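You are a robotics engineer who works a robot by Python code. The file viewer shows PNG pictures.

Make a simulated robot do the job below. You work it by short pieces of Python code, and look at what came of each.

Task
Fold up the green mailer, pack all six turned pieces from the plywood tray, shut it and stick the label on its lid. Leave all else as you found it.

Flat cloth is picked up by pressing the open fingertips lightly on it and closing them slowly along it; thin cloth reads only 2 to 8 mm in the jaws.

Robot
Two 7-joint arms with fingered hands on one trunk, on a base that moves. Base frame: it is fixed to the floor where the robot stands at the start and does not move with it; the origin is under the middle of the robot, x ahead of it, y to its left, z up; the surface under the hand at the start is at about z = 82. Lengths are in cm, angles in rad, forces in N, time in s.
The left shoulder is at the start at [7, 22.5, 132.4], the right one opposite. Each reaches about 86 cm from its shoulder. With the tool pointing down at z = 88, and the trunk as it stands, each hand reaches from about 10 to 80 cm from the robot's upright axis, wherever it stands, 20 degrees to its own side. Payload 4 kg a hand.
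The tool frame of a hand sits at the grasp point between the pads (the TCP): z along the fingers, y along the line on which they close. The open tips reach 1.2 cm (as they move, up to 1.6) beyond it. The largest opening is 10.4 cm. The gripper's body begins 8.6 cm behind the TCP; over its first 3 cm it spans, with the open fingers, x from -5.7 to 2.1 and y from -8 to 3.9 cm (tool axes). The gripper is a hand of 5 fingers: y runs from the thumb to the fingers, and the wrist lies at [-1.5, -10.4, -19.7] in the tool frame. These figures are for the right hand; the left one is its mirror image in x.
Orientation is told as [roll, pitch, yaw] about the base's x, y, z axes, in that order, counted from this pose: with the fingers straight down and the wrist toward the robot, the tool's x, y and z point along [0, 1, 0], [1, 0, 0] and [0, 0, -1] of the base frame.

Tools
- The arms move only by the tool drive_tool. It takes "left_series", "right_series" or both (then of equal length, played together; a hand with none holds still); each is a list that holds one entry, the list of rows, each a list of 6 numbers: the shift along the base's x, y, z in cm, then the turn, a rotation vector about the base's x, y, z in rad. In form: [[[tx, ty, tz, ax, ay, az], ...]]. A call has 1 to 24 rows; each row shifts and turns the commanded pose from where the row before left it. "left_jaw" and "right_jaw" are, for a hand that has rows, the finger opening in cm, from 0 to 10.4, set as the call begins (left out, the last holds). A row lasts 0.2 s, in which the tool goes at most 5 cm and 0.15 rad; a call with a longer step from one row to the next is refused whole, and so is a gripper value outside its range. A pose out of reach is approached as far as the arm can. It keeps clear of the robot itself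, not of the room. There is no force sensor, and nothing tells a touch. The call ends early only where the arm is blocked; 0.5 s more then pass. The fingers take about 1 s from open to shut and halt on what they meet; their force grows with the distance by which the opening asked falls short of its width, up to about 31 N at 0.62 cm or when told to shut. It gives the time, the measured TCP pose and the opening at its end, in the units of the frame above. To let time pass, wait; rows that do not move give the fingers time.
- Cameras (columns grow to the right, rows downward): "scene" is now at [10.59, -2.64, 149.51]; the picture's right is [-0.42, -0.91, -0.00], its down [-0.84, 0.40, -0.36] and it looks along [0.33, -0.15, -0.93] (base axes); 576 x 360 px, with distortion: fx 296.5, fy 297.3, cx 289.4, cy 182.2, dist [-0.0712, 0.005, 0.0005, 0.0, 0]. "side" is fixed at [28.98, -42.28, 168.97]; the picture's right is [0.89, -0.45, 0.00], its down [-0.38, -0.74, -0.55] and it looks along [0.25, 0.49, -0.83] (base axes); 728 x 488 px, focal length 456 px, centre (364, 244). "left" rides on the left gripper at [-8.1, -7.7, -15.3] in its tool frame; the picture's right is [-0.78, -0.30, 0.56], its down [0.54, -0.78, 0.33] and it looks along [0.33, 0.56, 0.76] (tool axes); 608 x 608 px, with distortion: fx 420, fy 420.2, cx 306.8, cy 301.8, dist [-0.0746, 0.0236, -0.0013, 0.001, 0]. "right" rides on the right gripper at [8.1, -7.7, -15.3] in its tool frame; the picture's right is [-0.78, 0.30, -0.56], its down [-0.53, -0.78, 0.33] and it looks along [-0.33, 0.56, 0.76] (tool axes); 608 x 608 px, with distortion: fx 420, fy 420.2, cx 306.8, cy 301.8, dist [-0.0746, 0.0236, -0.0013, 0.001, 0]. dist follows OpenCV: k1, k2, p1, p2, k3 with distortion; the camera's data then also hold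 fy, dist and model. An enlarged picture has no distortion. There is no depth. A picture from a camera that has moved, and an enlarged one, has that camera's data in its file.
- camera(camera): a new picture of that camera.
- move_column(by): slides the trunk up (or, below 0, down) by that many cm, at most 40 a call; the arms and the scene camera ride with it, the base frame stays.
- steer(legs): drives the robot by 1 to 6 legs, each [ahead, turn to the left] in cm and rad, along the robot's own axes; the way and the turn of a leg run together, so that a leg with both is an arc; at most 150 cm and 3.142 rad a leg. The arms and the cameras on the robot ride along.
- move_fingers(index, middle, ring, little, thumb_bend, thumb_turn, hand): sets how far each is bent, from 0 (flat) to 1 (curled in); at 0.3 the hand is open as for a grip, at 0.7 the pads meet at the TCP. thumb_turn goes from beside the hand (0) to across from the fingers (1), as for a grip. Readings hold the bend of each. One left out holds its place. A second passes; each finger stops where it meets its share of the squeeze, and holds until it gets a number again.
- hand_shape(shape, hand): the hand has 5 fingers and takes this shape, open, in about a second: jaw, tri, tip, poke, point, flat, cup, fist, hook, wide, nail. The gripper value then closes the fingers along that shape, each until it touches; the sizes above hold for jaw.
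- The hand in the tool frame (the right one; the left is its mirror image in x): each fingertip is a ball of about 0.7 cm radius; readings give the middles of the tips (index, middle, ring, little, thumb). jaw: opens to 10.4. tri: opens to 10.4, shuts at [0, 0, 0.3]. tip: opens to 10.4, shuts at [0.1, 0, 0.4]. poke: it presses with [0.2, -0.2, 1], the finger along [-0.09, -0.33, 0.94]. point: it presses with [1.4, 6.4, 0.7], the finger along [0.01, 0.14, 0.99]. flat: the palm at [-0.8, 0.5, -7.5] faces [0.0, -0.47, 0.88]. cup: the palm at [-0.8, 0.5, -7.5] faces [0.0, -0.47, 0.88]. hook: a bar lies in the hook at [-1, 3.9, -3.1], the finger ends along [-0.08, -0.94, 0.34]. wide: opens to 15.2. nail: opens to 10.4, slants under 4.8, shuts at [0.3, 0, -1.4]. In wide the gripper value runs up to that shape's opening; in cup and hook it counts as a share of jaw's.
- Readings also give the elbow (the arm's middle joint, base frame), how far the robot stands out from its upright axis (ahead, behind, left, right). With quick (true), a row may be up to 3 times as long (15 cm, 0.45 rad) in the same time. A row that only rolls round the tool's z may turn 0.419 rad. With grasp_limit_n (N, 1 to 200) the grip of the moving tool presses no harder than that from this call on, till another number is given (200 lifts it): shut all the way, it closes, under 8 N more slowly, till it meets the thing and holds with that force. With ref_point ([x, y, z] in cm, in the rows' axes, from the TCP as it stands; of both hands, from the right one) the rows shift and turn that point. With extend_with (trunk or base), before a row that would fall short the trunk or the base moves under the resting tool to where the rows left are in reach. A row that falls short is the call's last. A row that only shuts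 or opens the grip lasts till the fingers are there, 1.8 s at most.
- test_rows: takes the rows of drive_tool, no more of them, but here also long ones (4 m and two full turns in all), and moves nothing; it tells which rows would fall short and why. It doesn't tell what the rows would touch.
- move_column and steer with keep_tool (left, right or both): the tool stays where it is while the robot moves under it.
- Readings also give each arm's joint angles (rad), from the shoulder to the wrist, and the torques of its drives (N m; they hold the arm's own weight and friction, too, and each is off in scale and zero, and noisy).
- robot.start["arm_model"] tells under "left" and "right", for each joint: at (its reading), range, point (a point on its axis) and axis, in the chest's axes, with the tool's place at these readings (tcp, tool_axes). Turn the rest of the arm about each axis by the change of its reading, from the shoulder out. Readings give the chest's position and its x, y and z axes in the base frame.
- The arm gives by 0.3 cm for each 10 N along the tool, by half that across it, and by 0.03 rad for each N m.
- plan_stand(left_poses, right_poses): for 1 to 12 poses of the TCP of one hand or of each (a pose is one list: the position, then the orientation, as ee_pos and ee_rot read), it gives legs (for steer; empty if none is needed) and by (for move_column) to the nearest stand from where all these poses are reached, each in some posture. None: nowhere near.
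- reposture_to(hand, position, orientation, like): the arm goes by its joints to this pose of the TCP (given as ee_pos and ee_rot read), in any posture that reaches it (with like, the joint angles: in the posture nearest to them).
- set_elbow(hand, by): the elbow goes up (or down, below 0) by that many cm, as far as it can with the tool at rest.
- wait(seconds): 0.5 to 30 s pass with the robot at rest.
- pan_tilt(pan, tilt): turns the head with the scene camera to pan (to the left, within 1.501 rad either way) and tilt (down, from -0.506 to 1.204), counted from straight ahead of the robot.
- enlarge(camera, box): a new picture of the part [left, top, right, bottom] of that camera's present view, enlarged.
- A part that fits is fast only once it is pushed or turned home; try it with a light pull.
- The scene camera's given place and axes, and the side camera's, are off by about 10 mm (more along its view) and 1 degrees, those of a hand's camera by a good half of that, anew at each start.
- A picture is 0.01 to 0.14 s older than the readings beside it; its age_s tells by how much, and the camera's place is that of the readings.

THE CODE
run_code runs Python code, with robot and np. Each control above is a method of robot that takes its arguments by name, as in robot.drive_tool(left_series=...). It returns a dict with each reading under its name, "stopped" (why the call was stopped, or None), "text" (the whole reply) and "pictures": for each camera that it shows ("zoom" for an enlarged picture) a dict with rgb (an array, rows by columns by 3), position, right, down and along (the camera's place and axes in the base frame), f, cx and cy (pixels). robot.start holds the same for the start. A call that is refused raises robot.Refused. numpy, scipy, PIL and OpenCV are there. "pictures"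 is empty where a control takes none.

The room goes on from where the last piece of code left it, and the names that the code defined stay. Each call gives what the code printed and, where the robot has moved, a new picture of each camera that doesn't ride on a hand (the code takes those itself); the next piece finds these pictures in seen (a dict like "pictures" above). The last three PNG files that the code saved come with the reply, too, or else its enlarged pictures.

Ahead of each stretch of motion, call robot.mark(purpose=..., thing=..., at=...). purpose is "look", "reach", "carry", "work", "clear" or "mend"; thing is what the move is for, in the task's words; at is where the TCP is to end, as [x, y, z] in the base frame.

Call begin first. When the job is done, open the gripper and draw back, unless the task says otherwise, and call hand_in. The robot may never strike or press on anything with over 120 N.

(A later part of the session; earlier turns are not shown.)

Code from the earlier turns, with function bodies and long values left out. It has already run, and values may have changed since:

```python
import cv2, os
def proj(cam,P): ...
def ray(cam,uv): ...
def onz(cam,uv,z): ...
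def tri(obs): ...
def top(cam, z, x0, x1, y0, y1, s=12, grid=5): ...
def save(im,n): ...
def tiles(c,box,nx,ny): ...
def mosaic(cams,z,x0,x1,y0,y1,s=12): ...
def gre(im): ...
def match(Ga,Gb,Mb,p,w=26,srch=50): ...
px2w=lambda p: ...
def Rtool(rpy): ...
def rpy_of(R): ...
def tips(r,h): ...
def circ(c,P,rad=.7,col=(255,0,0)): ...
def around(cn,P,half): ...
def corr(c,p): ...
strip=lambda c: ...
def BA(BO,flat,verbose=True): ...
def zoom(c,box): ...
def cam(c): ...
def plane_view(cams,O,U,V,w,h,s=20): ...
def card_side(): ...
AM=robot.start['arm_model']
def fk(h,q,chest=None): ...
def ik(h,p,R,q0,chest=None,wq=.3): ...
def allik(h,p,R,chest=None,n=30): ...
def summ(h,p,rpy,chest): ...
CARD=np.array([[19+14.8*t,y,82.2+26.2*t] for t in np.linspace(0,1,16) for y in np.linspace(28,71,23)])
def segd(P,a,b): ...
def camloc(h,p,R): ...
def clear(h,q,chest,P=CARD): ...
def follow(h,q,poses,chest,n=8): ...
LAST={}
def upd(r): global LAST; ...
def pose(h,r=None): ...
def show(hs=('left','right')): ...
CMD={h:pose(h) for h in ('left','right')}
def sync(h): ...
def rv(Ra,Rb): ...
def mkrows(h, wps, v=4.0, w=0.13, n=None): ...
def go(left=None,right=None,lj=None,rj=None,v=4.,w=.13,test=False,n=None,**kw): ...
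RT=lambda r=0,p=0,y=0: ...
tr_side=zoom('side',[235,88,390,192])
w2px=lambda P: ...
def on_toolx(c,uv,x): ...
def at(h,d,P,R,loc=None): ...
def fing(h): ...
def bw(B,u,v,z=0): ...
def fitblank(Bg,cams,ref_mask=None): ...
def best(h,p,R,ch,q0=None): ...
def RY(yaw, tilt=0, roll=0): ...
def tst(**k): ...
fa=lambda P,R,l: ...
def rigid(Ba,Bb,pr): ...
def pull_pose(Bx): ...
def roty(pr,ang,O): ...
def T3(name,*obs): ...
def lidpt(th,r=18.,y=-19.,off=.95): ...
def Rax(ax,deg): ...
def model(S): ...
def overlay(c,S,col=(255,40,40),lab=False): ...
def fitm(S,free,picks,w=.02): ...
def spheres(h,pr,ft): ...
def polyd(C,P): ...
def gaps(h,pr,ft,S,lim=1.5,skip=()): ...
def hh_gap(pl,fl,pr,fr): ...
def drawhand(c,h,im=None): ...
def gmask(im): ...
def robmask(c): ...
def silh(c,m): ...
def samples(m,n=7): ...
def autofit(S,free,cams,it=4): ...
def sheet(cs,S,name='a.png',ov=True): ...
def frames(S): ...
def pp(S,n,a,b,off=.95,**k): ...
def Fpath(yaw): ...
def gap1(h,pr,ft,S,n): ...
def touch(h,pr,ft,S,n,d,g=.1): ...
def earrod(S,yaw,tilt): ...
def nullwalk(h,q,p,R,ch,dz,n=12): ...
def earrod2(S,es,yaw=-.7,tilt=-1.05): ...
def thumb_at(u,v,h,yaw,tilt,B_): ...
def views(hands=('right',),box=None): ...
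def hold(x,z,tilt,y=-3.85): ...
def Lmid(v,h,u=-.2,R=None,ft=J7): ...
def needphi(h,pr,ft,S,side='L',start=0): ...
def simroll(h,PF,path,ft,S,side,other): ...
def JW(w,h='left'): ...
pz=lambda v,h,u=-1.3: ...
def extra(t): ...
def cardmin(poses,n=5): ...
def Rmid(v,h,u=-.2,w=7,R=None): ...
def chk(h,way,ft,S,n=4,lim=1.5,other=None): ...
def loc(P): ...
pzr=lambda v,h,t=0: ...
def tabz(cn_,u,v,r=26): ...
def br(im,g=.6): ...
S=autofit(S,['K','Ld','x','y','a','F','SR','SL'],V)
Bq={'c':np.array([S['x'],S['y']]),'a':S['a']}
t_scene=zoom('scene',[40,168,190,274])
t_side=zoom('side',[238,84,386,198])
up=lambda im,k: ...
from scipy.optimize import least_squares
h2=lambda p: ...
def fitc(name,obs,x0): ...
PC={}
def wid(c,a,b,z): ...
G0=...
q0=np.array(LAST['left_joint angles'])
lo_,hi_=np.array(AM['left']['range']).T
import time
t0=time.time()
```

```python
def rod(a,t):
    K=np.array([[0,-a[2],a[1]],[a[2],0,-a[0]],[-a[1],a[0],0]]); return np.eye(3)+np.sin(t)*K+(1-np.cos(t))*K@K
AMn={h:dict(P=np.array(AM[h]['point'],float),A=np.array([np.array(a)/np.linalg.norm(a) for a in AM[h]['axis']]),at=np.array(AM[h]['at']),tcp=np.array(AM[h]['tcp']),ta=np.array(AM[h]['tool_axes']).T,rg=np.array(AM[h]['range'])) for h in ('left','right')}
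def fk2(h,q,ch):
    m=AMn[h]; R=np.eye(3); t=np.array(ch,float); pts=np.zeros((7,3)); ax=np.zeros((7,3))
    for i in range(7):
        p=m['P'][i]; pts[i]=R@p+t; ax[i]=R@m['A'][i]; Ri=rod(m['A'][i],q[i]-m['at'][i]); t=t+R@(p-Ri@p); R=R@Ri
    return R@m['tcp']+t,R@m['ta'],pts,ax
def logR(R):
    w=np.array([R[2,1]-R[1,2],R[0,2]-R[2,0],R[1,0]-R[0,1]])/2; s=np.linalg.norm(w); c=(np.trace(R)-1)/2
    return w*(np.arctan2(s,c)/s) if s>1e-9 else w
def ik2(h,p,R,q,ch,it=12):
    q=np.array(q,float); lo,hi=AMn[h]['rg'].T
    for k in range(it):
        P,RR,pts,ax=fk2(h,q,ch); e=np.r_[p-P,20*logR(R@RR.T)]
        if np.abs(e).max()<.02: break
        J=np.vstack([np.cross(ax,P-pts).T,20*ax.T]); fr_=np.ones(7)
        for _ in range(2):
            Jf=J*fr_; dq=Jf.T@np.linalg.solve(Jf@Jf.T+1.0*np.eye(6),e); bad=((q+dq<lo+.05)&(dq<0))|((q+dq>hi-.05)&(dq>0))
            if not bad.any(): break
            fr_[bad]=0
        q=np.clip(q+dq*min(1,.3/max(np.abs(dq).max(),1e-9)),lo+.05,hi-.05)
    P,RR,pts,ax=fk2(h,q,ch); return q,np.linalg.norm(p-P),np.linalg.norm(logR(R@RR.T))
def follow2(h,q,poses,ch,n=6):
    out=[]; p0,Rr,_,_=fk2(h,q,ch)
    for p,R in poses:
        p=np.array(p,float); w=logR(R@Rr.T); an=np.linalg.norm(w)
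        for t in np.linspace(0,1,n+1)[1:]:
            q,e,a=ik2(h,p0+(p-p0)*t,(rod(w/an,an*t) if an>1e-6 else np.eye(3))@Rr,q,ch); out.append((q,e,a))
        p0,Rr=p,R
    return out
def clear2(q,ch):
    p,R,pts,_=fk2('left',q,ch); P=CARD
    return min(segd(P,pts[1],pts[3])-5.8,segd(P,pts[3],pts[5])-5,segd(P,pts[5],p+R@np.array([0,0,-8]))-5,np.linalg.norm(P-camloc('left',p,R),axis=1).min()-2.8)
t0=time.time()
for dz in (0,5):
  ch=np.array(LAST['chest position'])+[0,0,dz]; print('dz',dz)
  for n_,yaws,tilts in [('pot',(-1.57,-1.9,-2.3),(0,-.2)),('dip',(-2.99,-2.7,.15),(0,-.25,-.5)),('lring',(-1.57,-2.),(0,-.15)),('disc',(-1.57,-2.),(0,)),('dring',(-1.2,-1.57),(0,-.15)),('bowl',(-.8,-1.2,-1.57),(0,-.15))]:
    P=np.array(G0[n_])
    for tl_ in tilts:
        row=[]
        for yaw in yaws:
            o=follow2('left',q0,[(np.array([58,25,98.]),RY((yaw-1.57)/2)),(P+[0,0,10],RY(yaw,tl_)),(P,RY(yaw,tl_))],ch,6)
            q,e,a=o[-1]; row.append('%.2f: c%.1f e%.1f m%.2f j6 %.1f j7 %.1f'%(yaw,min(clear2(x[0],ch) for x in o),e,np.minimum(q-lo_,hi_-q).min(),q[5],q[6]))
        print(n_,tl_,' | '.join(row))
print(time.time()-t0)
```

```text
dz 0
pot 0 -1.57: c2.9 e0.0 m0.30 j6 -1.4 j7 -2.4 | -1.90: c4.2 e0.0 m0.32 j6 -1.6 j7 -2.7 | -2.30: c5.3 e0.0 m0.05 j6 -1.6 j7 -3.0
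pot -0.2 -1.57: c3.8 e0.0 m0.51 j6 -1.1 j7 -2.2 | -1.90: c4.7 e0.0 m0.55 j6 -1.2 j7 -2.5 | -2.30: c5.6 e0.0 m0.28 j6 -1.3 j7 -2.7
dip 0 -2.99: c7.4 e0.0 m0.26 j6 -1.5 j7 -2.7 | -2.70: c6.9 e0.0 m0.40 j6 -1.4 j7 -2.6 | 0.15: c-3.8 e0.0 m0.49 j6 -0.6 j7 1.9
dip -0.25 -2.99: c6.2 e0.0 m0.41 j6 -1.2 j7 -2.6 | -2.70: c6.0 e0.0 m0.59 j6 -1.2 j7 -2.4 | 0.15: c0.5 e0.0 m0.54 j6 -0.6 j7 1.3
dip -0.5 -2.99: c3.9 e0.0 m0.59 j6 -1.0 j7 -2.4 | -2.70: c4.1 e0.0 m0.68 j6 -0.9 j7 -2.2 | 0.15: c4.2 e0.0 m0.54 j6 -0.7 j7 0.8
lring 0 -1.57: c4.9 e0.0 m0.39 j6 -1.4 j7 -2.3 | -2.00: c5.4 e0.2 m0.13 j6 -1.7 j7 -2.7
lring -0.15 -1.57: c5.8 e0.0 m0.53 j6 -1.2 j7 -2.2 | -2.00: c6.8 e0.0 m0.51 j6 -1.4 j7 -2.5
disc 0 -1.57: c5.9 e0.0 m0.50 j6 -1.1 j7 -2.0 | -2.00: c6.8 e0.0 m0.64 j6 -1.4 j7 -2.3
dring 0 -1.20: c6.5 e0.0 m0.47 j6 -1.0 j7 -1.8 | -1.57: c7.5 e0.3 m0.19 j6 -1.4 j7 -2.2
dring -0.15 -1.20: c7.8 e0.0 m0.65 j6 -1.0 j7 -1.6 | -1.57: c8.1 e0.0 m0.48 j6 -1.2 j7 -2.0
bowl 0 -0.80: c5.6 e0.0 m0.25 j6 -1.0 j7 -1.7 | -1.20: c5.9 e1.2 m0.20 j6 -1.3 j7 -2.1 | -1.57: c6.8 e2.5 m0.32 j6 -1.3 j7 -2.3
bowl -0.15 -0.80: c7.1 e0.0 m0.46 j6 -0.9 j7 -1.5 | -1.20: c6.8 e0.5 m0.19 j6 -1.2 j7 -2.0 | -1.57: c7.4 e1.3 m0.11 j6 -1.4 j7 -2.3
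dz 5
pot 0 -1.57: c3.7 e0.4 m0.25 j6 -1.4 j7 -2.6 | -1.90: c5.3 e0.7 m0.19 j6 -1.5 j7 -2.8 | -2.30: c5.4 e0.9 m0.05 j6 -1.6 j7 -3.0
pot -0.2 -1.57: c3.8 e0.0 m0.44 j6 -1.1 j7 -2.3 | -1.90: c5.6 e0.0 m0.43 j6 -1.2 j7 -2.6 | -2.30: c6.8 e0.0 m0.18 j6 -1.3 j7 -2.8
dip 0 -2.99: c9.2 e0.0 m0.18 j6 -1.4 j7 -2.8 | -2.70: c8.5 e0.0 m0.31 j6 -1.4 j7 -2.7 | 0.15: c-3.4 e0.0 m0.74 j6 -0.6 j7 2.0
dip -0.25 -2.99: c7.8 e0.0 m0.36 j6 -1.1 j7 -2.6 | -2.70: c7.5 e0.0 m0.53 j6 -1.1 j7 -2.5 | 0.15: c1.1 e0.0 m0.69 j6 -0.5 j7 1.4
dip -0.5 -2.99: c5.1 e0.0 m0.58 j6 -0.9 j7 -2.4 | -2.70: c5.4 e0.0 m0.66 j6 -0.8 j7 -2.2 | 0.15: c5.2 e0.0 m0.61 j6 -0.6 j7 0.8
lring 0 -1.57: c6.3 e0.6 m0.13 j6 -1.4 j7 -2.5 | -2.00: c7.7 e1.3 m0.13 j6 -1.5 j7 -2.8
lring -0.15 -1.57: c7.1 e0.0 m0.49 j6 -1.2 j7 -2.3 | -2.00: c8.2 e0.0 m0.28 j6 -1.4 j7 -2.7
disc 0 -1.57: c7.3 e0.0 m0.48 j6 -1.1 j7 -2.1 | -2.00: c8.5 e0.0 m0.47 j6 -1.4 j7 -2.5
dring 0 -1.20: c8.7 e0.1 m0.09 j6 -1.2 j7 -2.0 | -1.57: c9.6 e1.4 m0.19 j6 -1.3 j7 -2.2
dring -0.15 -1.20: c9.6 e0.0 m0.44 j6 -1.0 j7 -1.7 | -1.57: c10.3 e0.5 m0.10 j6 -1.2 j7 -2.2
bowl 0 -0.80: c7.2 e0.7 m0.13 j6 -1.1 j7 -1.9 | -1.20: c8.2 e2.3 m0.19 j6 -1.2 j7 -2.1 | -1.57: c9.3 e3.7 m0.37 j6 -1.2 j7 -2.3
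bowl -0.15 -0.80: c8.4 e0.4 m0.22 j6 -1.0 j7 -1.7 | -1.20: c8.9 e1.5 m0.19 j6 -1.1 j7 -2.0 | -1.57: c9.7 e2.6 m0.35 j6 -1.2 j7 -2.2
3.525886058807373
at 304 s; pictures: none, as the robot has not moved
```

```python
fl=np.array(LAST['left_fingertips']); fr=np.array(LAST['right_fingertips'])
RLa=RY(-np.pi/2+S['a']); RRa=RY(np.pi/2+S['a'])
def LP(v,h): return fa(bw(Bq,.4,v,h),RLa,fl[1])
def RP(v,h): return fa(bw(Bq,.4,-v,h),RRa,fr[1])
print(loc(tips(LAST,'left')),loc(tips(LAST,'right')))
vh=[(10.5,7.5),(11.0,9.3),(12.0,9.7),(12.6,9.2),(12.6,8.0)]
robot.mark(purpose='work',thing='side walls of the green mailer',at=LP(12.6,8.0)[0].tolist())
ok=go(left=[LP(*x) for x in vh],right=[RP(*x) for x in vh],v=1.3)
print(loc(tips(LAST,'left')),loc(tips(LAST,'right')))
TZ=[tabz('left',-4.57,-12.3,26),tabz('left',4.57,-12.3,26),tabz('right',-4.57,12.3,26),tabz('right',4.57,12.3,26)]
save(np.vstack([np.hstack([br(z['rgb']) for z in TZ[:2]]),np.hstack([br(z['rgb']) for z in TZ[2:]])]),'b.png')
save(np.hstack([cam('left')['rgb'],cam('right')['rgb']]),'a.png')
```

```text
[[-1.88 10.33  3.47]
 [-0.27 10.26  3.62]
 [ 1.44 10.43  3.97]
 [ 2.98 10.11  5.09]
 [-1.11 15.19  3.58]] [[ -2.36 -10.52   3.18]
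 [ -0.31 -10.46   3.25]
 [  1.47 -10.61   3.71]
 [  2.78 -10.45   4.92]
 [ -1.49 -15.29   3.44]]
left at [61.58 11.32 91.15] [ 0.01 -0.01 -1.53] err [ 0.3  -0.29  0.63] [-0.01 -0.01  0.  ] w 3.49
right at [ 62.23 -18.52  91.28] [-0.   -0.01  1.6 ] err [-0.09 -0.03  0.64] [ 0.01 -0.   -0.  ] w 3.51
[[-0.86 12.42  8.58]
 [ 0.8  12.49  8.66]
 [ 2.32 12.31  8.99]
 [ 3.94 12.07 10.2 ]
 [-0.38 17.3   8.53]] [[ -1.41 -12.67   8.84]
 [  0.32 -12.63   8.67]
 [  2.   -12.61   9.08]
 [  3.5  -12.37  10.36]
 [ -0.85 -17.62   8.73]]
at 306 s; pictures: scene, side, b.png, a.png
```

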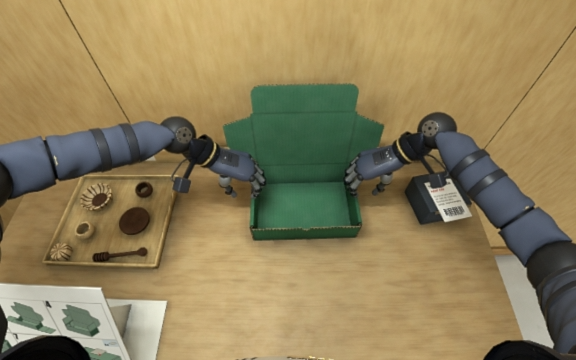

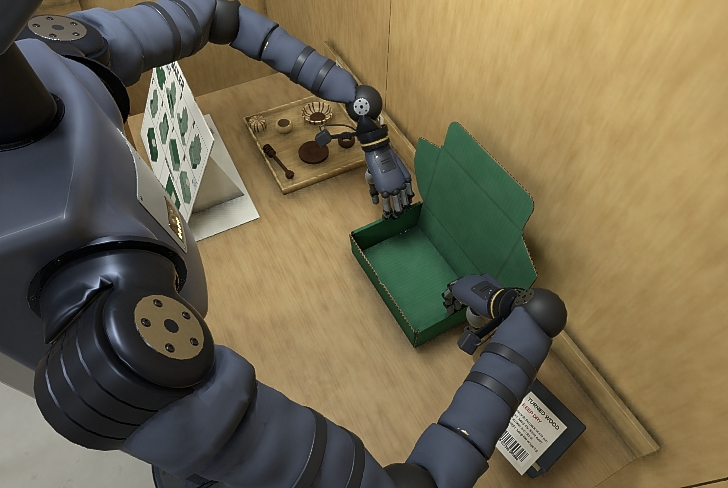

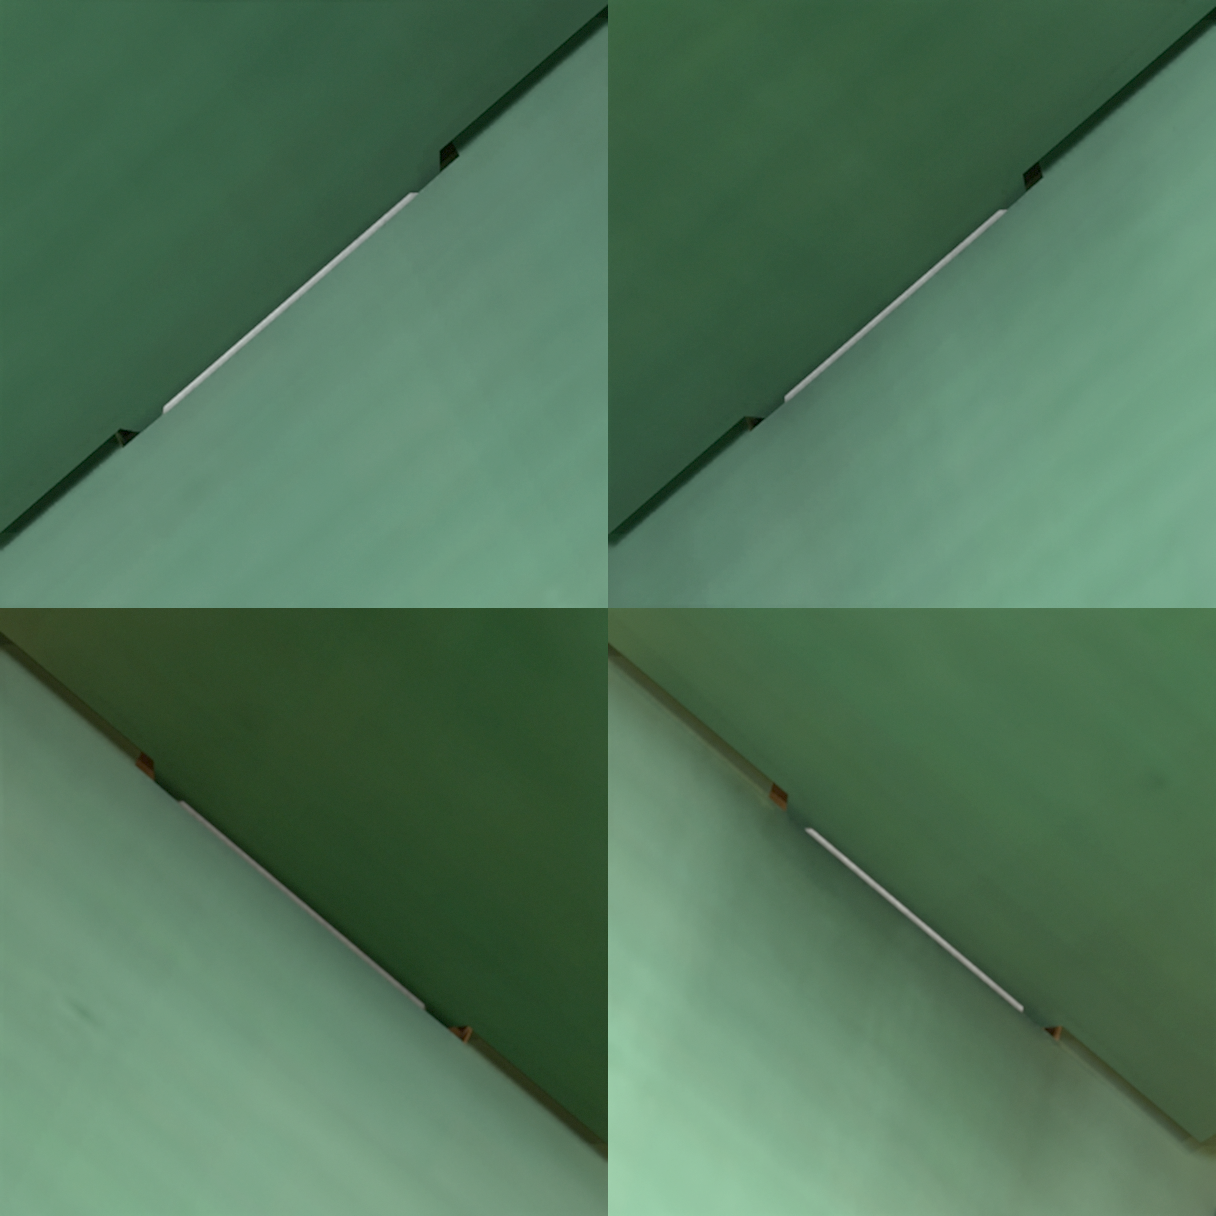

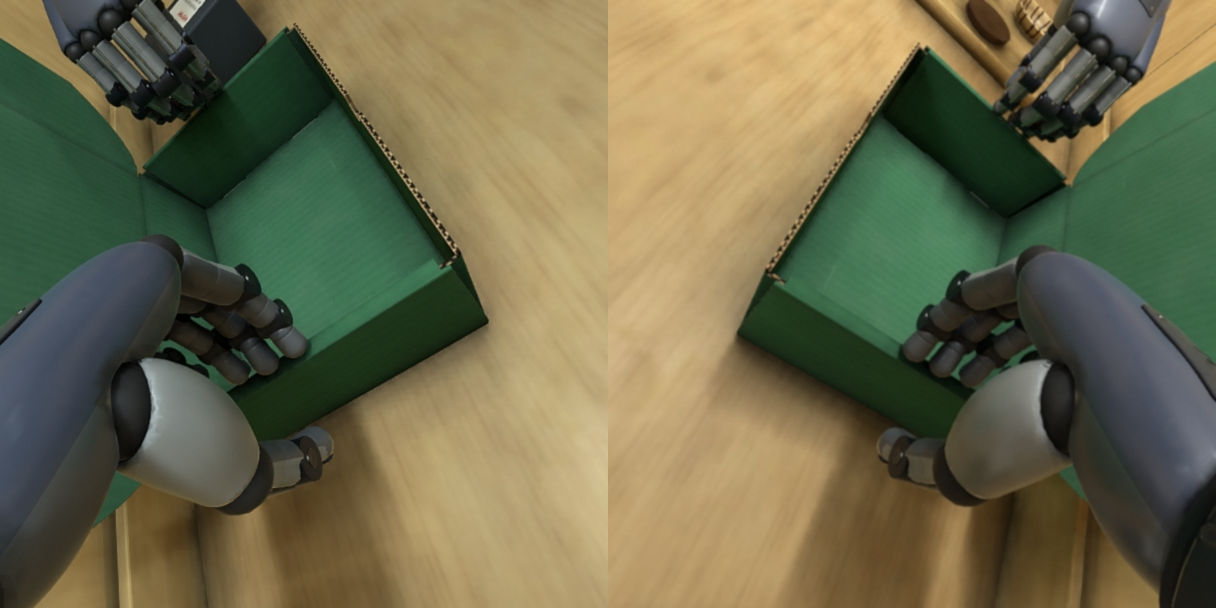

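```python
wl=[(pose('left')[0]+[0,1.5,3],RLa),(np.array([59.5,28,95.]),RY(-1.57)),(np.array([57.9,41.6,92.]),RY(-1.57))]
wr=[(pose('right')[0]+[0,-1.5,3],RRa),(np.array([60.5,-25,97.]),RRa)]
def cardmin(poses,n=5):
    ch=LAST['chest position']; o=follow2('left',np.array(LAST['left_joint angles']),poses,ch,n)
    return round(min(float(clear2(q,ch)) for q,e,a in o),1), o[-1][0].round(2), round(max(e for q,e,a in o),2)
print(cardmin(wl)); tst(left=wl)
robot.mark(purpose='reach',thing='dark wooden disc in the plywood tray',at=[57.9,41.6,92.])
go(left=wl,right=wr,lj=8,v=4)
upd(robot.hand_shape(shape='tri',hand='left'))
print(LAST['left_fingertips'],LAST['left_width']); show()
cl=cam('left'); save(up(cl['rgb'],2),'a.png')
```

```text
(9.7, array([ 1.12,  1.17, -1.6 ,  1.23,  2.26, -1.16, -1.82]), np.float64(0.0))
['every row is in reach']
left at [57.87 41.29 92.  ] [ 0.01 -0.01 -1.57] err [-0.03 -0.31  0.  ] [-0.01 -0.01  0.  ] w 7.93
right at [ 60.4  -25.07  97.08] [0.  0.  1.6] err [-0.1  -0.07  0.08] [-0.  0. -0.] w 3.46
[[-0.85, 5.92, 0.29], [1.01, 5.89, 0.37], [2.54, -0.84, -5.11], [3.62, -0.87, -5.61], [-0.08, -5.84, 0.26]] 9.59
left [57.89, 41.26, 92.04] [0.005, -0.007, -1.567] w 9.59 tri elbow [31.81, 51.98, 125.93] q [ 1.11  1.18 -1.6   1.25  2.27 -1.14 -1.82]
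right [60.45, -25.1, 97.06] [0.003, 0.001, 1.605] w 3.46 jaw elbow [33.5, -45.87, 113.99] q [ 0.6   0.82 -0.6   1.57  1.57 -1.46 -1.21]
chest [11.68, 0.04, 132.53] card clearance 9.7 t 309.6
at 310 s; pictures: scene, side, a.png
```

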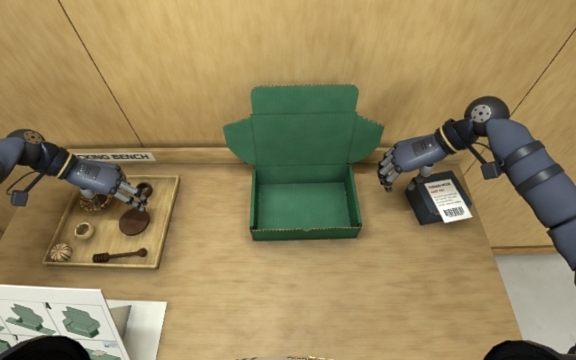

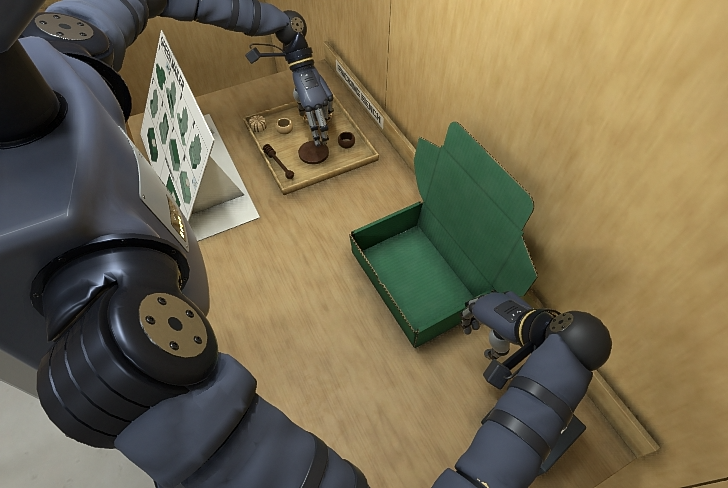

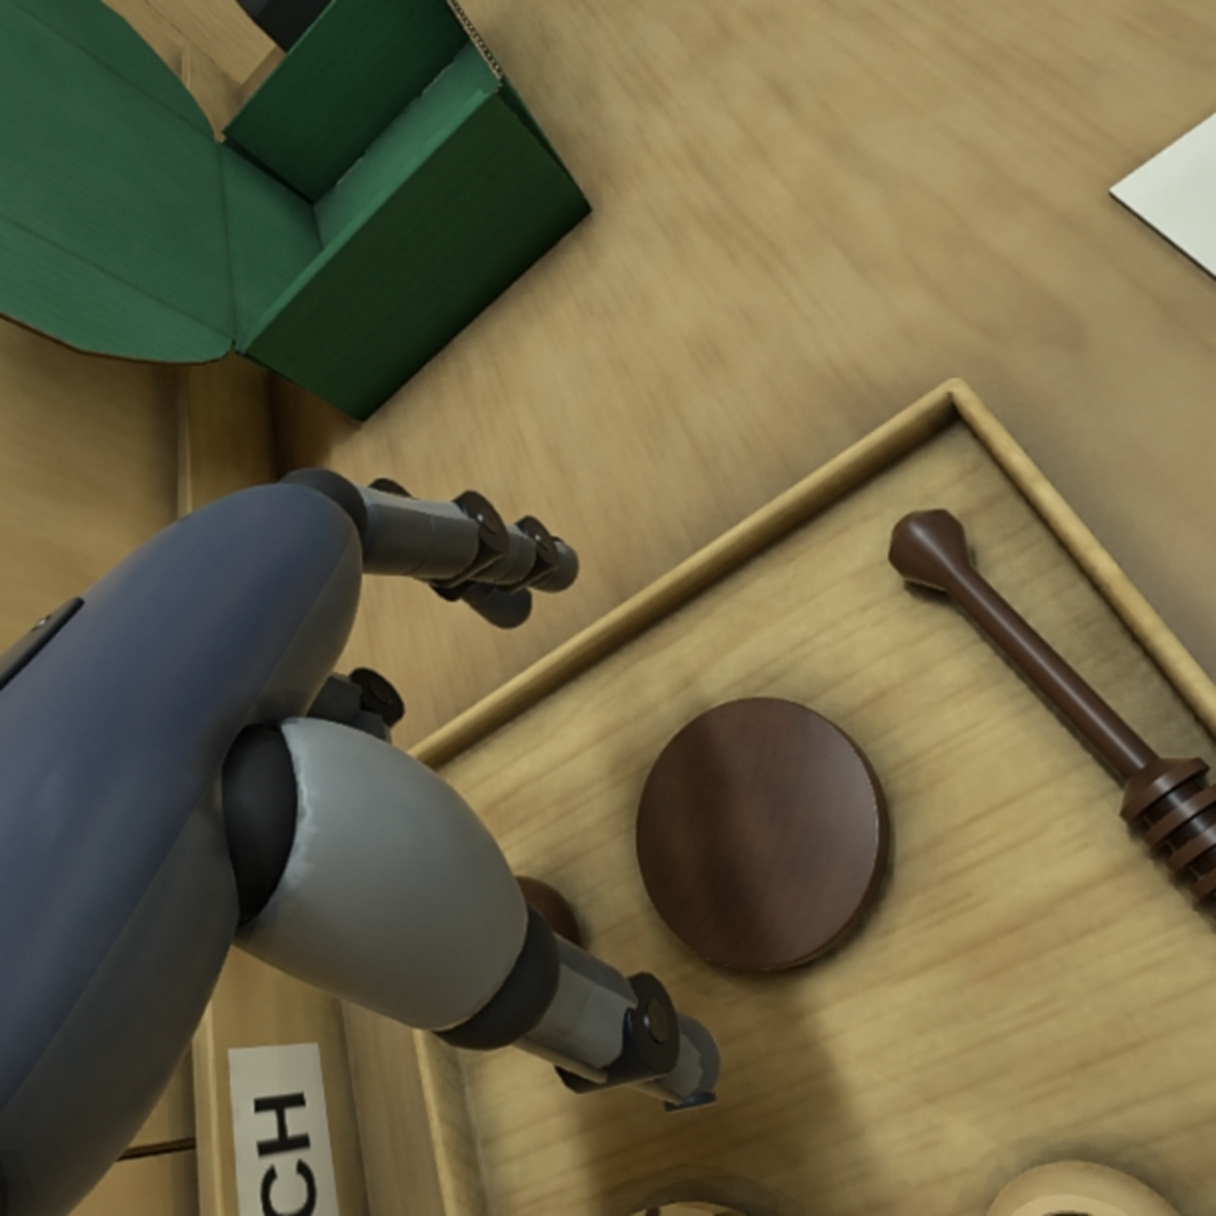

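```python
cl1=cl
dpts=[(637,830),(765,698),(878,835),(765,968)]
a_=fitc('disc hand+side',[(cl1,dpts),(tr_side,[(595,597),(745,493),(881,595),(742,692)])],[57,41,84,4])
b_=fitc('disc hand+scene',[(cl1,dpts),(t_scene,[(622,367),(757,258),(828,320),(700,436)])],[57,41,84,4])
T3('FR hand+side',(cl1,h2((955,387))),(tr_side,h2((450,947)))); T3('FR hand+side(b)',(cl1,h2((955,387))),(t_side,h2((482,897)))); T3('FR hand+scene',(cl1,h2((955,387))),(t_scene,h2((876,641))))
T3('knob hand+side',(cl1,h2((930,550))),(tr_side,h2((516,812)))); T3('knob hand+scene',(cl1,h2((930,550))),(t_scene,h2((782,552))))
T3('junction',(cl1,h2((1146,772))),(tr_side,h2((360,632))))
for z in (82.2,82.4,82.6): print(z,onz(cl1,h2((960,420)),z))
print('box corner',onz(cl1,h2((591,210)),82.0),bw(Bq,-8.75,13.15,-.25))
print('tray outer bottom corner',onz(t_side,h2((490,950)),82.0))
```

```text
disc hand+side [57.86 41.35 83.84  3.96] 0.05
disc hand+scene [57.78 41.39 83.92  3.98] 0.11
FR hand+side [45.82 32.46 84.08] [0.01 0.01]
FR hand+side(b) [45.87 32.46 84.1 ] [0.04 0.04]
FR hand+scene [45.73 32.16 83.63] [0.03 0.03]
knob hand+side [49.2  36.55 83.62] [0.03 0.03]
knob hand+scene [49.13 36.62 83.71] [0.05 0.05]
junction [47.86 44.83 83.59] [0.03 0.03]
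82.2 [46.09 32.35 82.2 ]
82.4 [46.11 32.48 82.4 ]
82.6 [46.13 32.61 82.6 ]
box corner [53.44  8.63 82.  ] [53.25  9.38 82.  ]
tray outer bottom corner [45.79 32.3  82.  ]
at 310 s; pictures: none, as the robot has not moved
```

```python
TRI=np.array(LAST['left_fingertips'])
def TW(w):
    f=TRI.copy(); f[:2,1]=w/2+.65; f[4,1]=-(w/2+.7); return f
Rd=RY(-1.57)
Pd=np.array([57.85,41.45+.25,83.7])
robot.mark(purpose='reach',thing='dark wooden disc',at=Pd.tolist())
go(left=[(Pd+[0,0,2],Rd),(Pd,Rd)],v=2.2)
go(left=[(Pd,Rd)],lj=0,n=1,grasp_limit_n=12)
print(LAST['left_width'],LAST['left_fingertips'],tips(LAST,'left').round(2))
save(up(cam('left')['rgb'],1.5),'a.png')
```

```text
left at [58.26 41.33 84.01] [ 0.01 -0.01 -1.57] err [ 0.41 -0.37  0.31] [-0.01 -0.01  0.  ] w 10.2
left at [58.29 41.34 84.01] [ 0.01 -0.01 -1.57] err [ 0.44 -0.36  0.31] [-0.01 -0.01  0.  ] w 7.3
7.3 [[-0.94, 4.26, 0.38], [0.85, 4.13, 0.38], [2.48, -0.7, -5.52], [3.65, -0.78, -6.2], [-0.03, -4.68, 0.25]] [[57.37 37.07 83.66]
 [59.16 37.21 83.66]
 [60.74 42.09 89.54]
 [61.91 42.18 90.22]
 [58.24 46.02 83.73]]
at 313 s; pictures: scene, side, a.png
```

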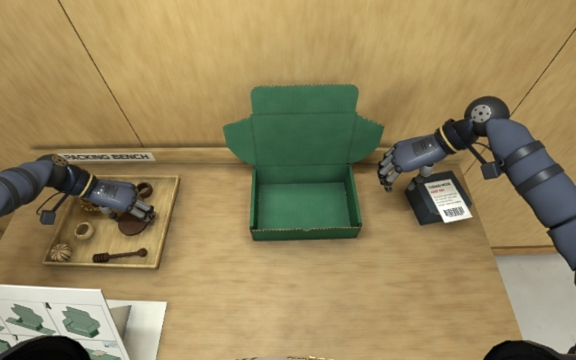

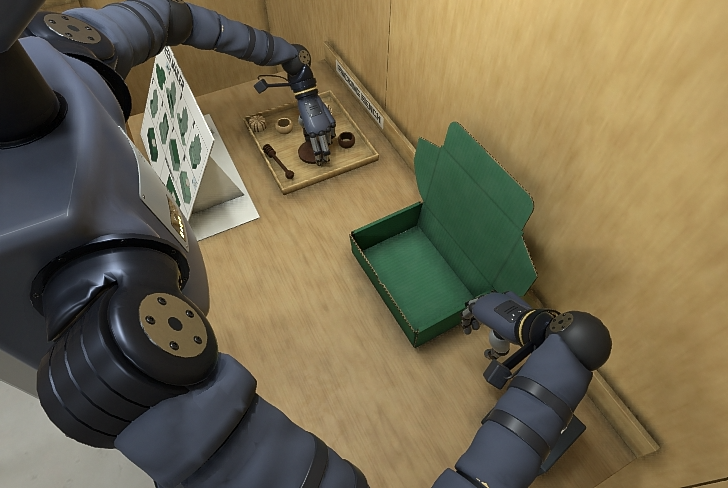

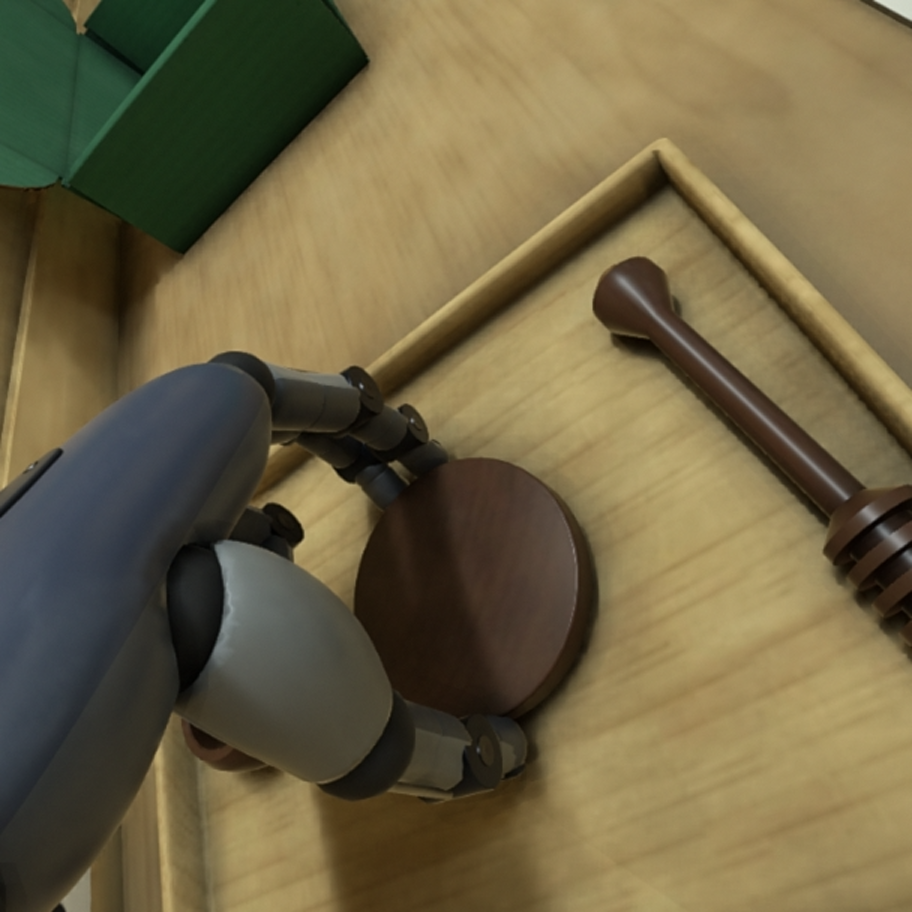

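```python
cl2=cam('left'); 
s15=lambda p:(np.array(p,float)+.5)/1.5-.5
pts=[(355,600),(362,555),(480,458),(535,478),(577,570),(565,645),(520,700)]
def f(x): return [np.hypot(*(onz(cl2,s15(p),x[2])[:2]-x[:2]))-3.98 for p in pts]
s=least_squares(f,[58,41.5,84]); print(s.x.round(2),s.fun.round(2))
T3('knob',(cl1,h2((930,550))),(cl2,s15((633,297)))); T3('corner',(cl1,h2((960,420))),(cl2,s15((668,181)))); T3('rim',(cl1,h2((955,387))),(cl2,s15((661,146))))
c=cam('side'); u=proj(c,np.array([[58,41,84.]]))[0]; z1=zoom('side',[u[0]-30,u[1]-22,u[0]+30,u[1]+18]); z2=zoom('left',[220,260,420,540])
save(np.hstack([cv2.resize(z1['rgb'],(907,608)),z2['rgb']]),'a.png')
print(proj(cl2,tips(LAST,'left'))*1.5)
```

```text
[57.97 41.62 83.76] [-0.02  0.03 -0.02 -0.   -0.01  0.05 -0.04]
knob [49.2  36.55 83.61] [0.03 0.03]
corner [46.17 32.71 82.76] [0.02 0.02]
rim [45.79 32.17 83.68] [0.03 0.03]
[[429.72 454.82]
 [391.12 485.55]
 [235.45 610.82]
 [181.65 631.04]
 [494.38 735.26]]
at 313 s; pictures: a.png
```

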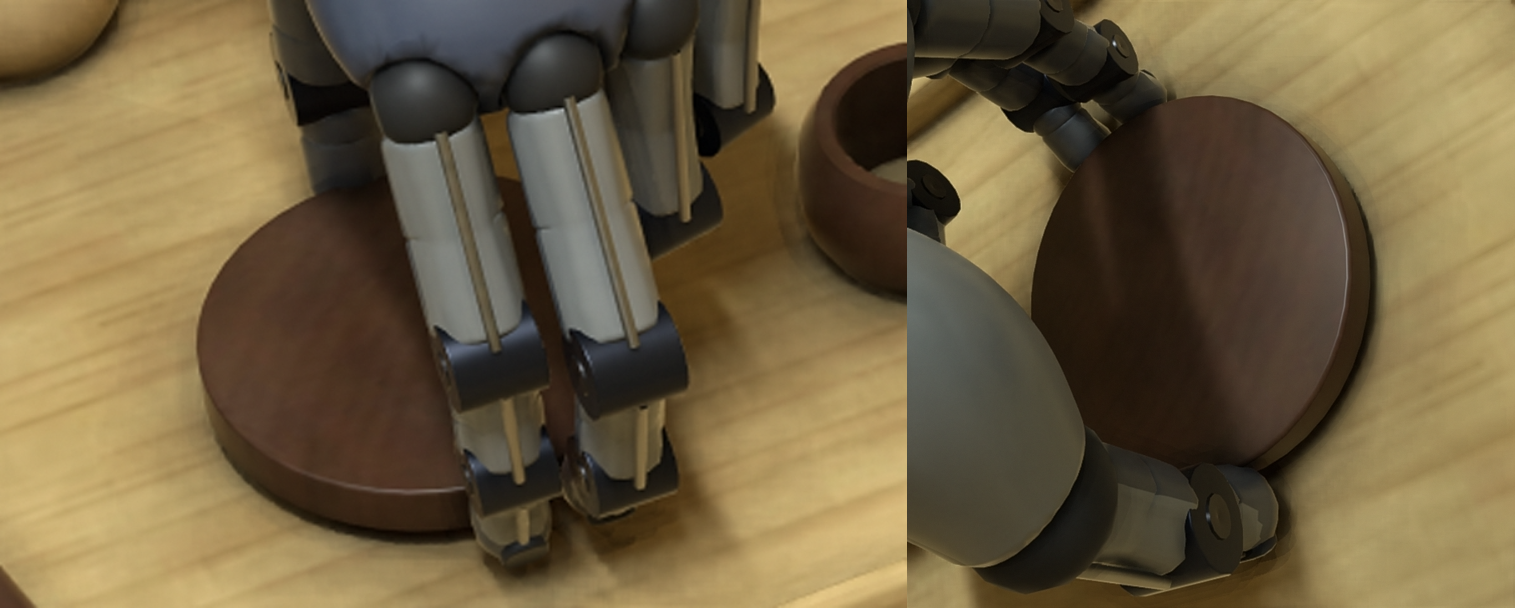

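```python
Rb=RY(-np.pi/2+S['a'])
off=np.array([57.97,41.62,82.7])-pose('left')[0]   # piece bottom centre from the TCP
tgt=bw(Bq,2.6,-4.7,0)-off+[0,0,.05]
way=[(Pd+[0,0,3],Rd),(np.array([58.5,36,93.]),Rd),(np.array([61,20,96.]),Rd),(np.array([63.5,2,95.5]),Rb),(tgt+[0,1,10],Rb),(tgt+[0,0,6],Rb),(tgt,Rb)]
oth=(pose('right'),np.array(LAST['right_fingertips']))
print(tgt); chk('left',way,TW(9.2),S,lim=1.0,other=oth); print(cardmin(way))
robot.mark(purpose='carry',thing='dark wooden disc',at=tgt.tolist())
go(left=way[:1],v=1.2)
print(LAST['left_width']); save(up(cam('left')['rgb'],1.5),'a.png')
```

```text
[65.58 -8.32 83.61]
[65.6 -8.1 90.6] {'Ld': ('palm', 0.9)} 
[65.6 -8.3 89.6] {'Ld': ('palm', 0.8), 'pR': ('f1', 1.0), 'iR': ('f1', 1.0)} 
[65.6 -8.3 88.1] {'Ld': ('palm', 0.7), 'eKR': ('f1', 0.8), 'pR': ('f1', 0.6), 'iR': ('f1', 0.6)} 
[65.6 -8.3 86.6] {'Ld': ('palm', 0.5), 'eKR': ('f1', 0.7), 'pR': ('f1', 0.6), 'iR': ('f1', 0.5)} 
[65.6 -8.3 85.1] {'Ld': ('palm', 0.4), 'eKR': ('f1', 0.7), 'iR': ('f1', 0.5)} 
[65.6 -8.3 83.6] {'floor': ('tip1', 0.2), 'K': ('f3', 0.7), 'Ld': ('palm', 0.2), 'eKR': ('f1', 0.7), 'iR': ('f1', 0.5), 'table': ('tip1', 0.6)} 
(6.2, array([ 1.07,  0.07, -1.68,  0.87,  1.85, -0.7 , -1.01]), np.float64(0.01))
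left at [58.15 41.48 86.78] [ 0.01 -0.01 -1.57] err [ 0.3  -0.22  0.08] [-0.01 -0.01  0.  ] w 7.2
7.2
at 314 s; pictures: scene, side, a.png
```

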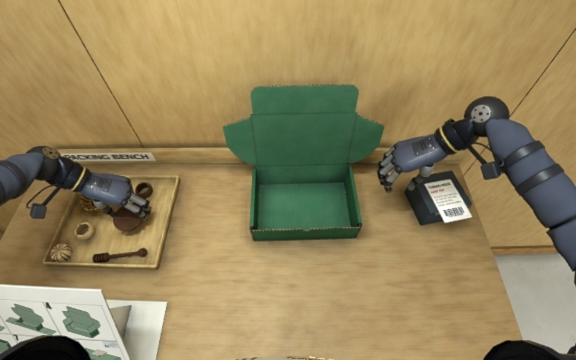

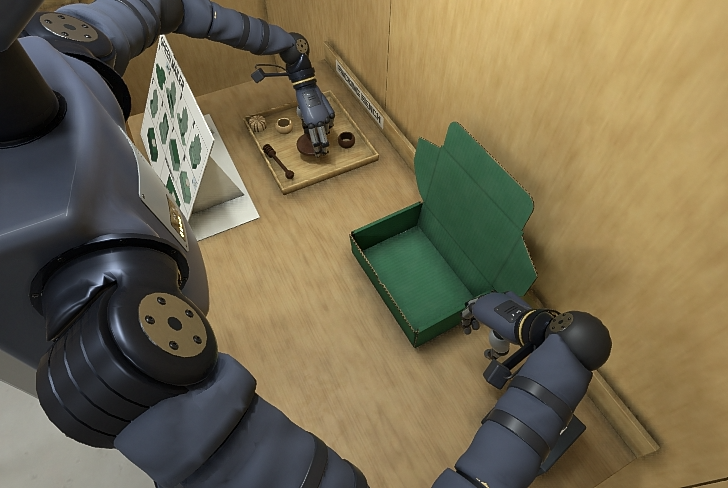

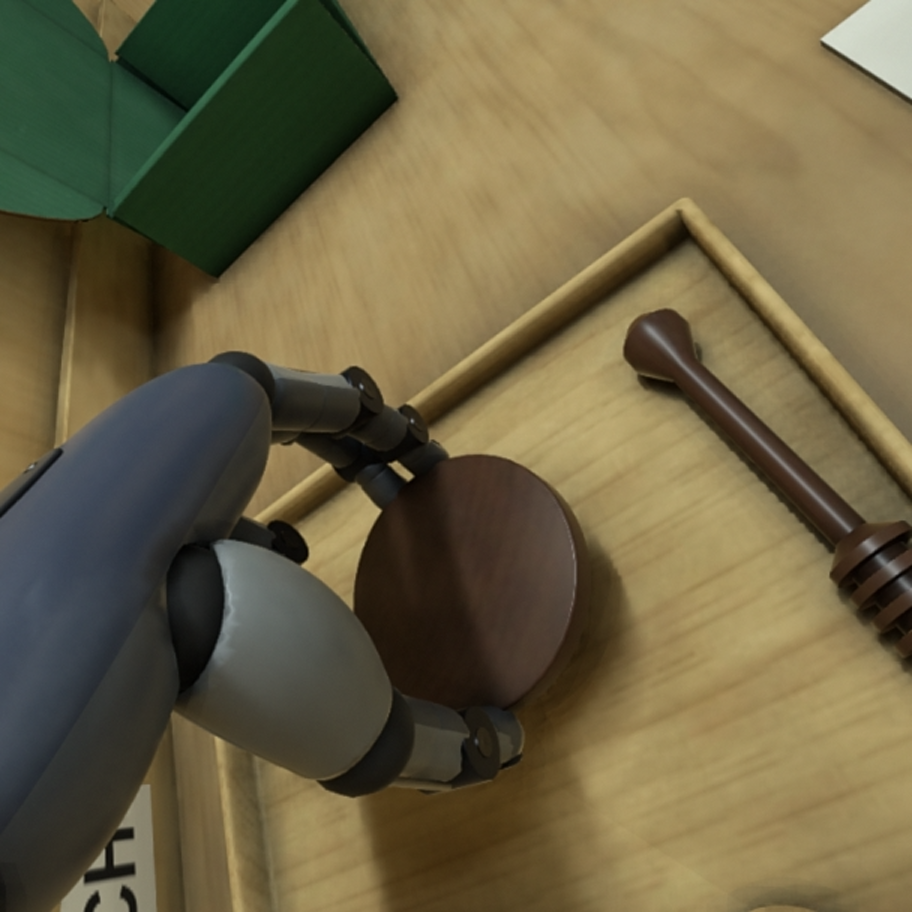

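```python
CMD['left']=(CMD['left'][0]+[.25,-.2,.05],CMD['left'][1])
tgt=bw(Bq,2.2,-4.4,0)-off+[0,0,.05]
way=[(np.array([58.5,37,92.]),Rd),(np.array([60,28,95.5]),Rd),(np.array([62,12,96.]),Rd),(np.array([63.8,-2,95.5]),Rb),(tgt+[-.2,1,9.5],Rb),(tgt+[0,0,6],Rb)]
robot.mark(purpose='carry',thing='dark wooden disc',at=tgt.tolist())
ok=go(left=way,v=4)
if ok and LAST['left_width']>6.5:
    ok=go(left=[(tgt,Rb)],v=1.5)
    print(tips(LAST,'left').round(2))
save(up(cam('left')['rgb'],1.5),'a.png')
```

```text
left at [65.38 -8.01 89.54] [ 0.   -0.01 -1.54] err [ 0.21  0.02 -0.07] [-0.01 -0.   -0.  ] w 7.2
left at [65.31 -8.06 83.64] [ 0.   -0.01 -1.54] err [ 0.14 -0.03  0.03] [-0.01 -0.   -0.  ] w 7.2
[[ 64.52 -12.35  83.29]
 [ 66.3  -12.16  83.3 ]
 [ 67.82  -7.45  90.23]
 [ 68.98  -7.37  90.76]
 [ 65.26  -3.54  83.25]]
at 319 s; pictures: scene, side, a.png
```

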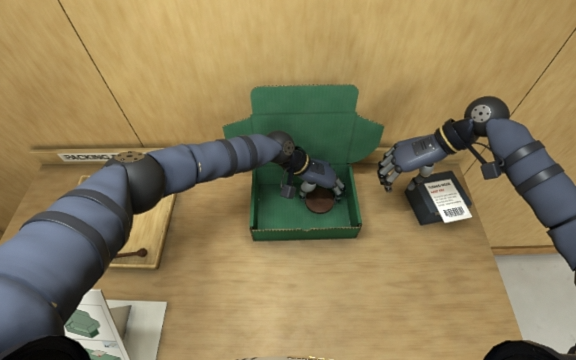

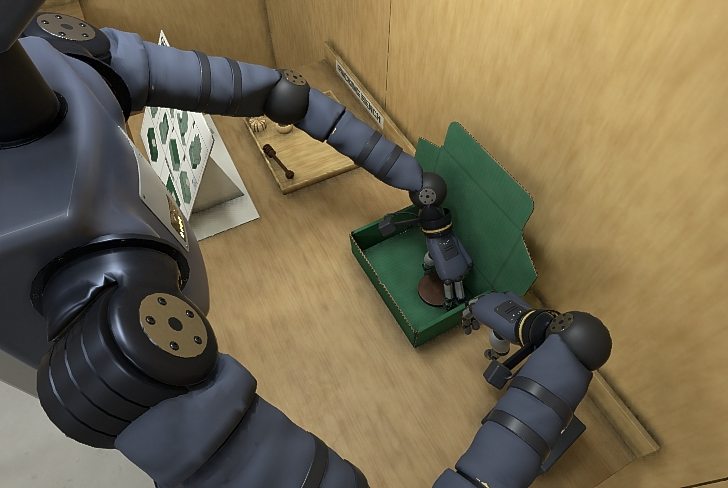

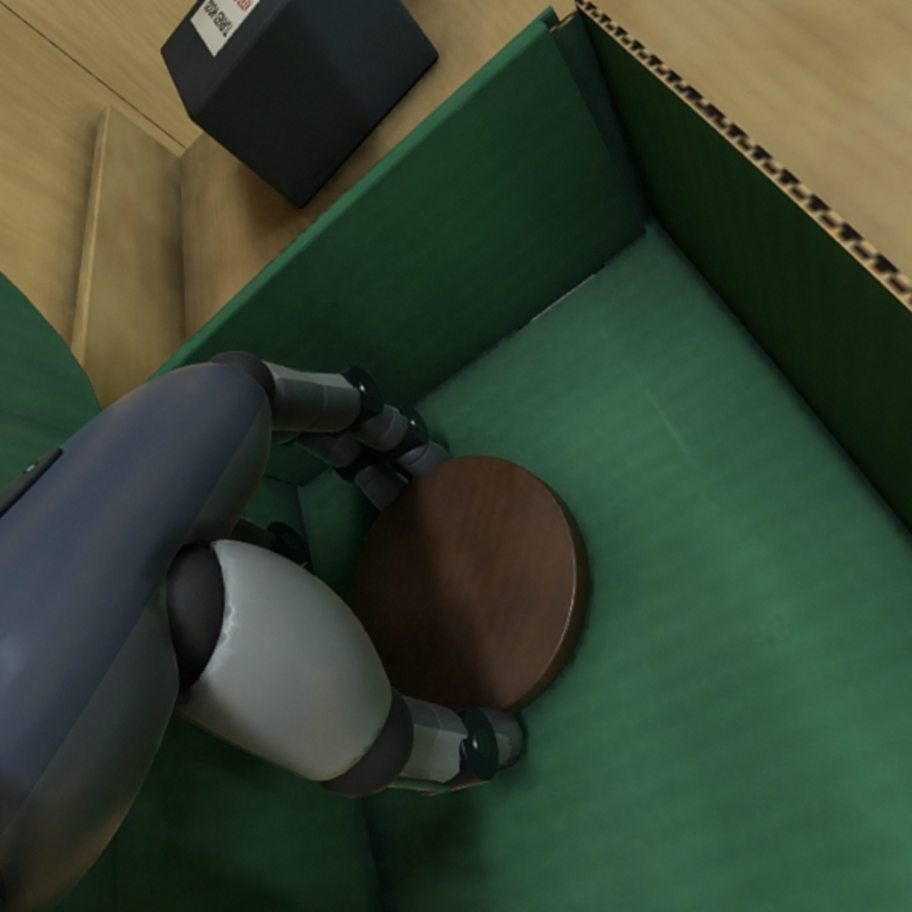

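```python
Rbw=RY(-.85,-.04)
Pb=np.array([64.5,54.1,84.3])
robot.mark(purpose='clear',thing='dark wooden disc',at=(tgt+[0,1,10]).tolist())
go(left=[(tgt+[0,0,-.1],Rb)],lj=9,n=1)
way=[(tgt+[0,0,5],Rb),(tgt+[-.5,1.5,10],Rb),(np.array([62.5,5,96.]),Rb),(np.array([61,22,96.]),RY(-1.3)),(np.array([62.5,42,95.]),RY(-1.0)),(Pb+[0,0,8],Rbw)]
print(cardmin(way+[(Pb,Rbw)])); tst(left=way+[(Pb,Rbw)]); chk('left',way,TW(9),S,lim=.5)
robot.mark(purpose='reach',thing='striped bowl',at=(Pb+[0,0,8]).tolist())
go(left=way,v=4)
show(('left',)); cl3=cam('left'); save(up(cl3['rgb'],2),'a.png')
```

```text
left at [65.34 -8.   83.72] [ 0.   -0.01 -1.54] err [0.17 0.03 0.21] [-0.01 -0.   -0.  ] w 7.65
(5.8, array([ 0.95,  0.88, -1.5 ,  0.43,  2.52, -1.05, -1.75]), np.float64(0.03))
['every row is in reach']
left at [64.48 53.96 92.36] [-0.    0.03 -0.85] err [-0.02 -0.14  0.06] [-0.01 -0.   -0.  ] w 8.98
left [64.48, 53.96, 92.36] [-0.002, 0.033, -0.851] w 8.98 tri elbow [32.94, 51.24, 125.27] q [ 1.12  1.12 -1.58  0.82  2.41 -1.   -1.53]
chest [11.74, -0.06, 132.46] card clearance 10.0 t 324.4
at 324 s; pictures: scene, side, a.png
```

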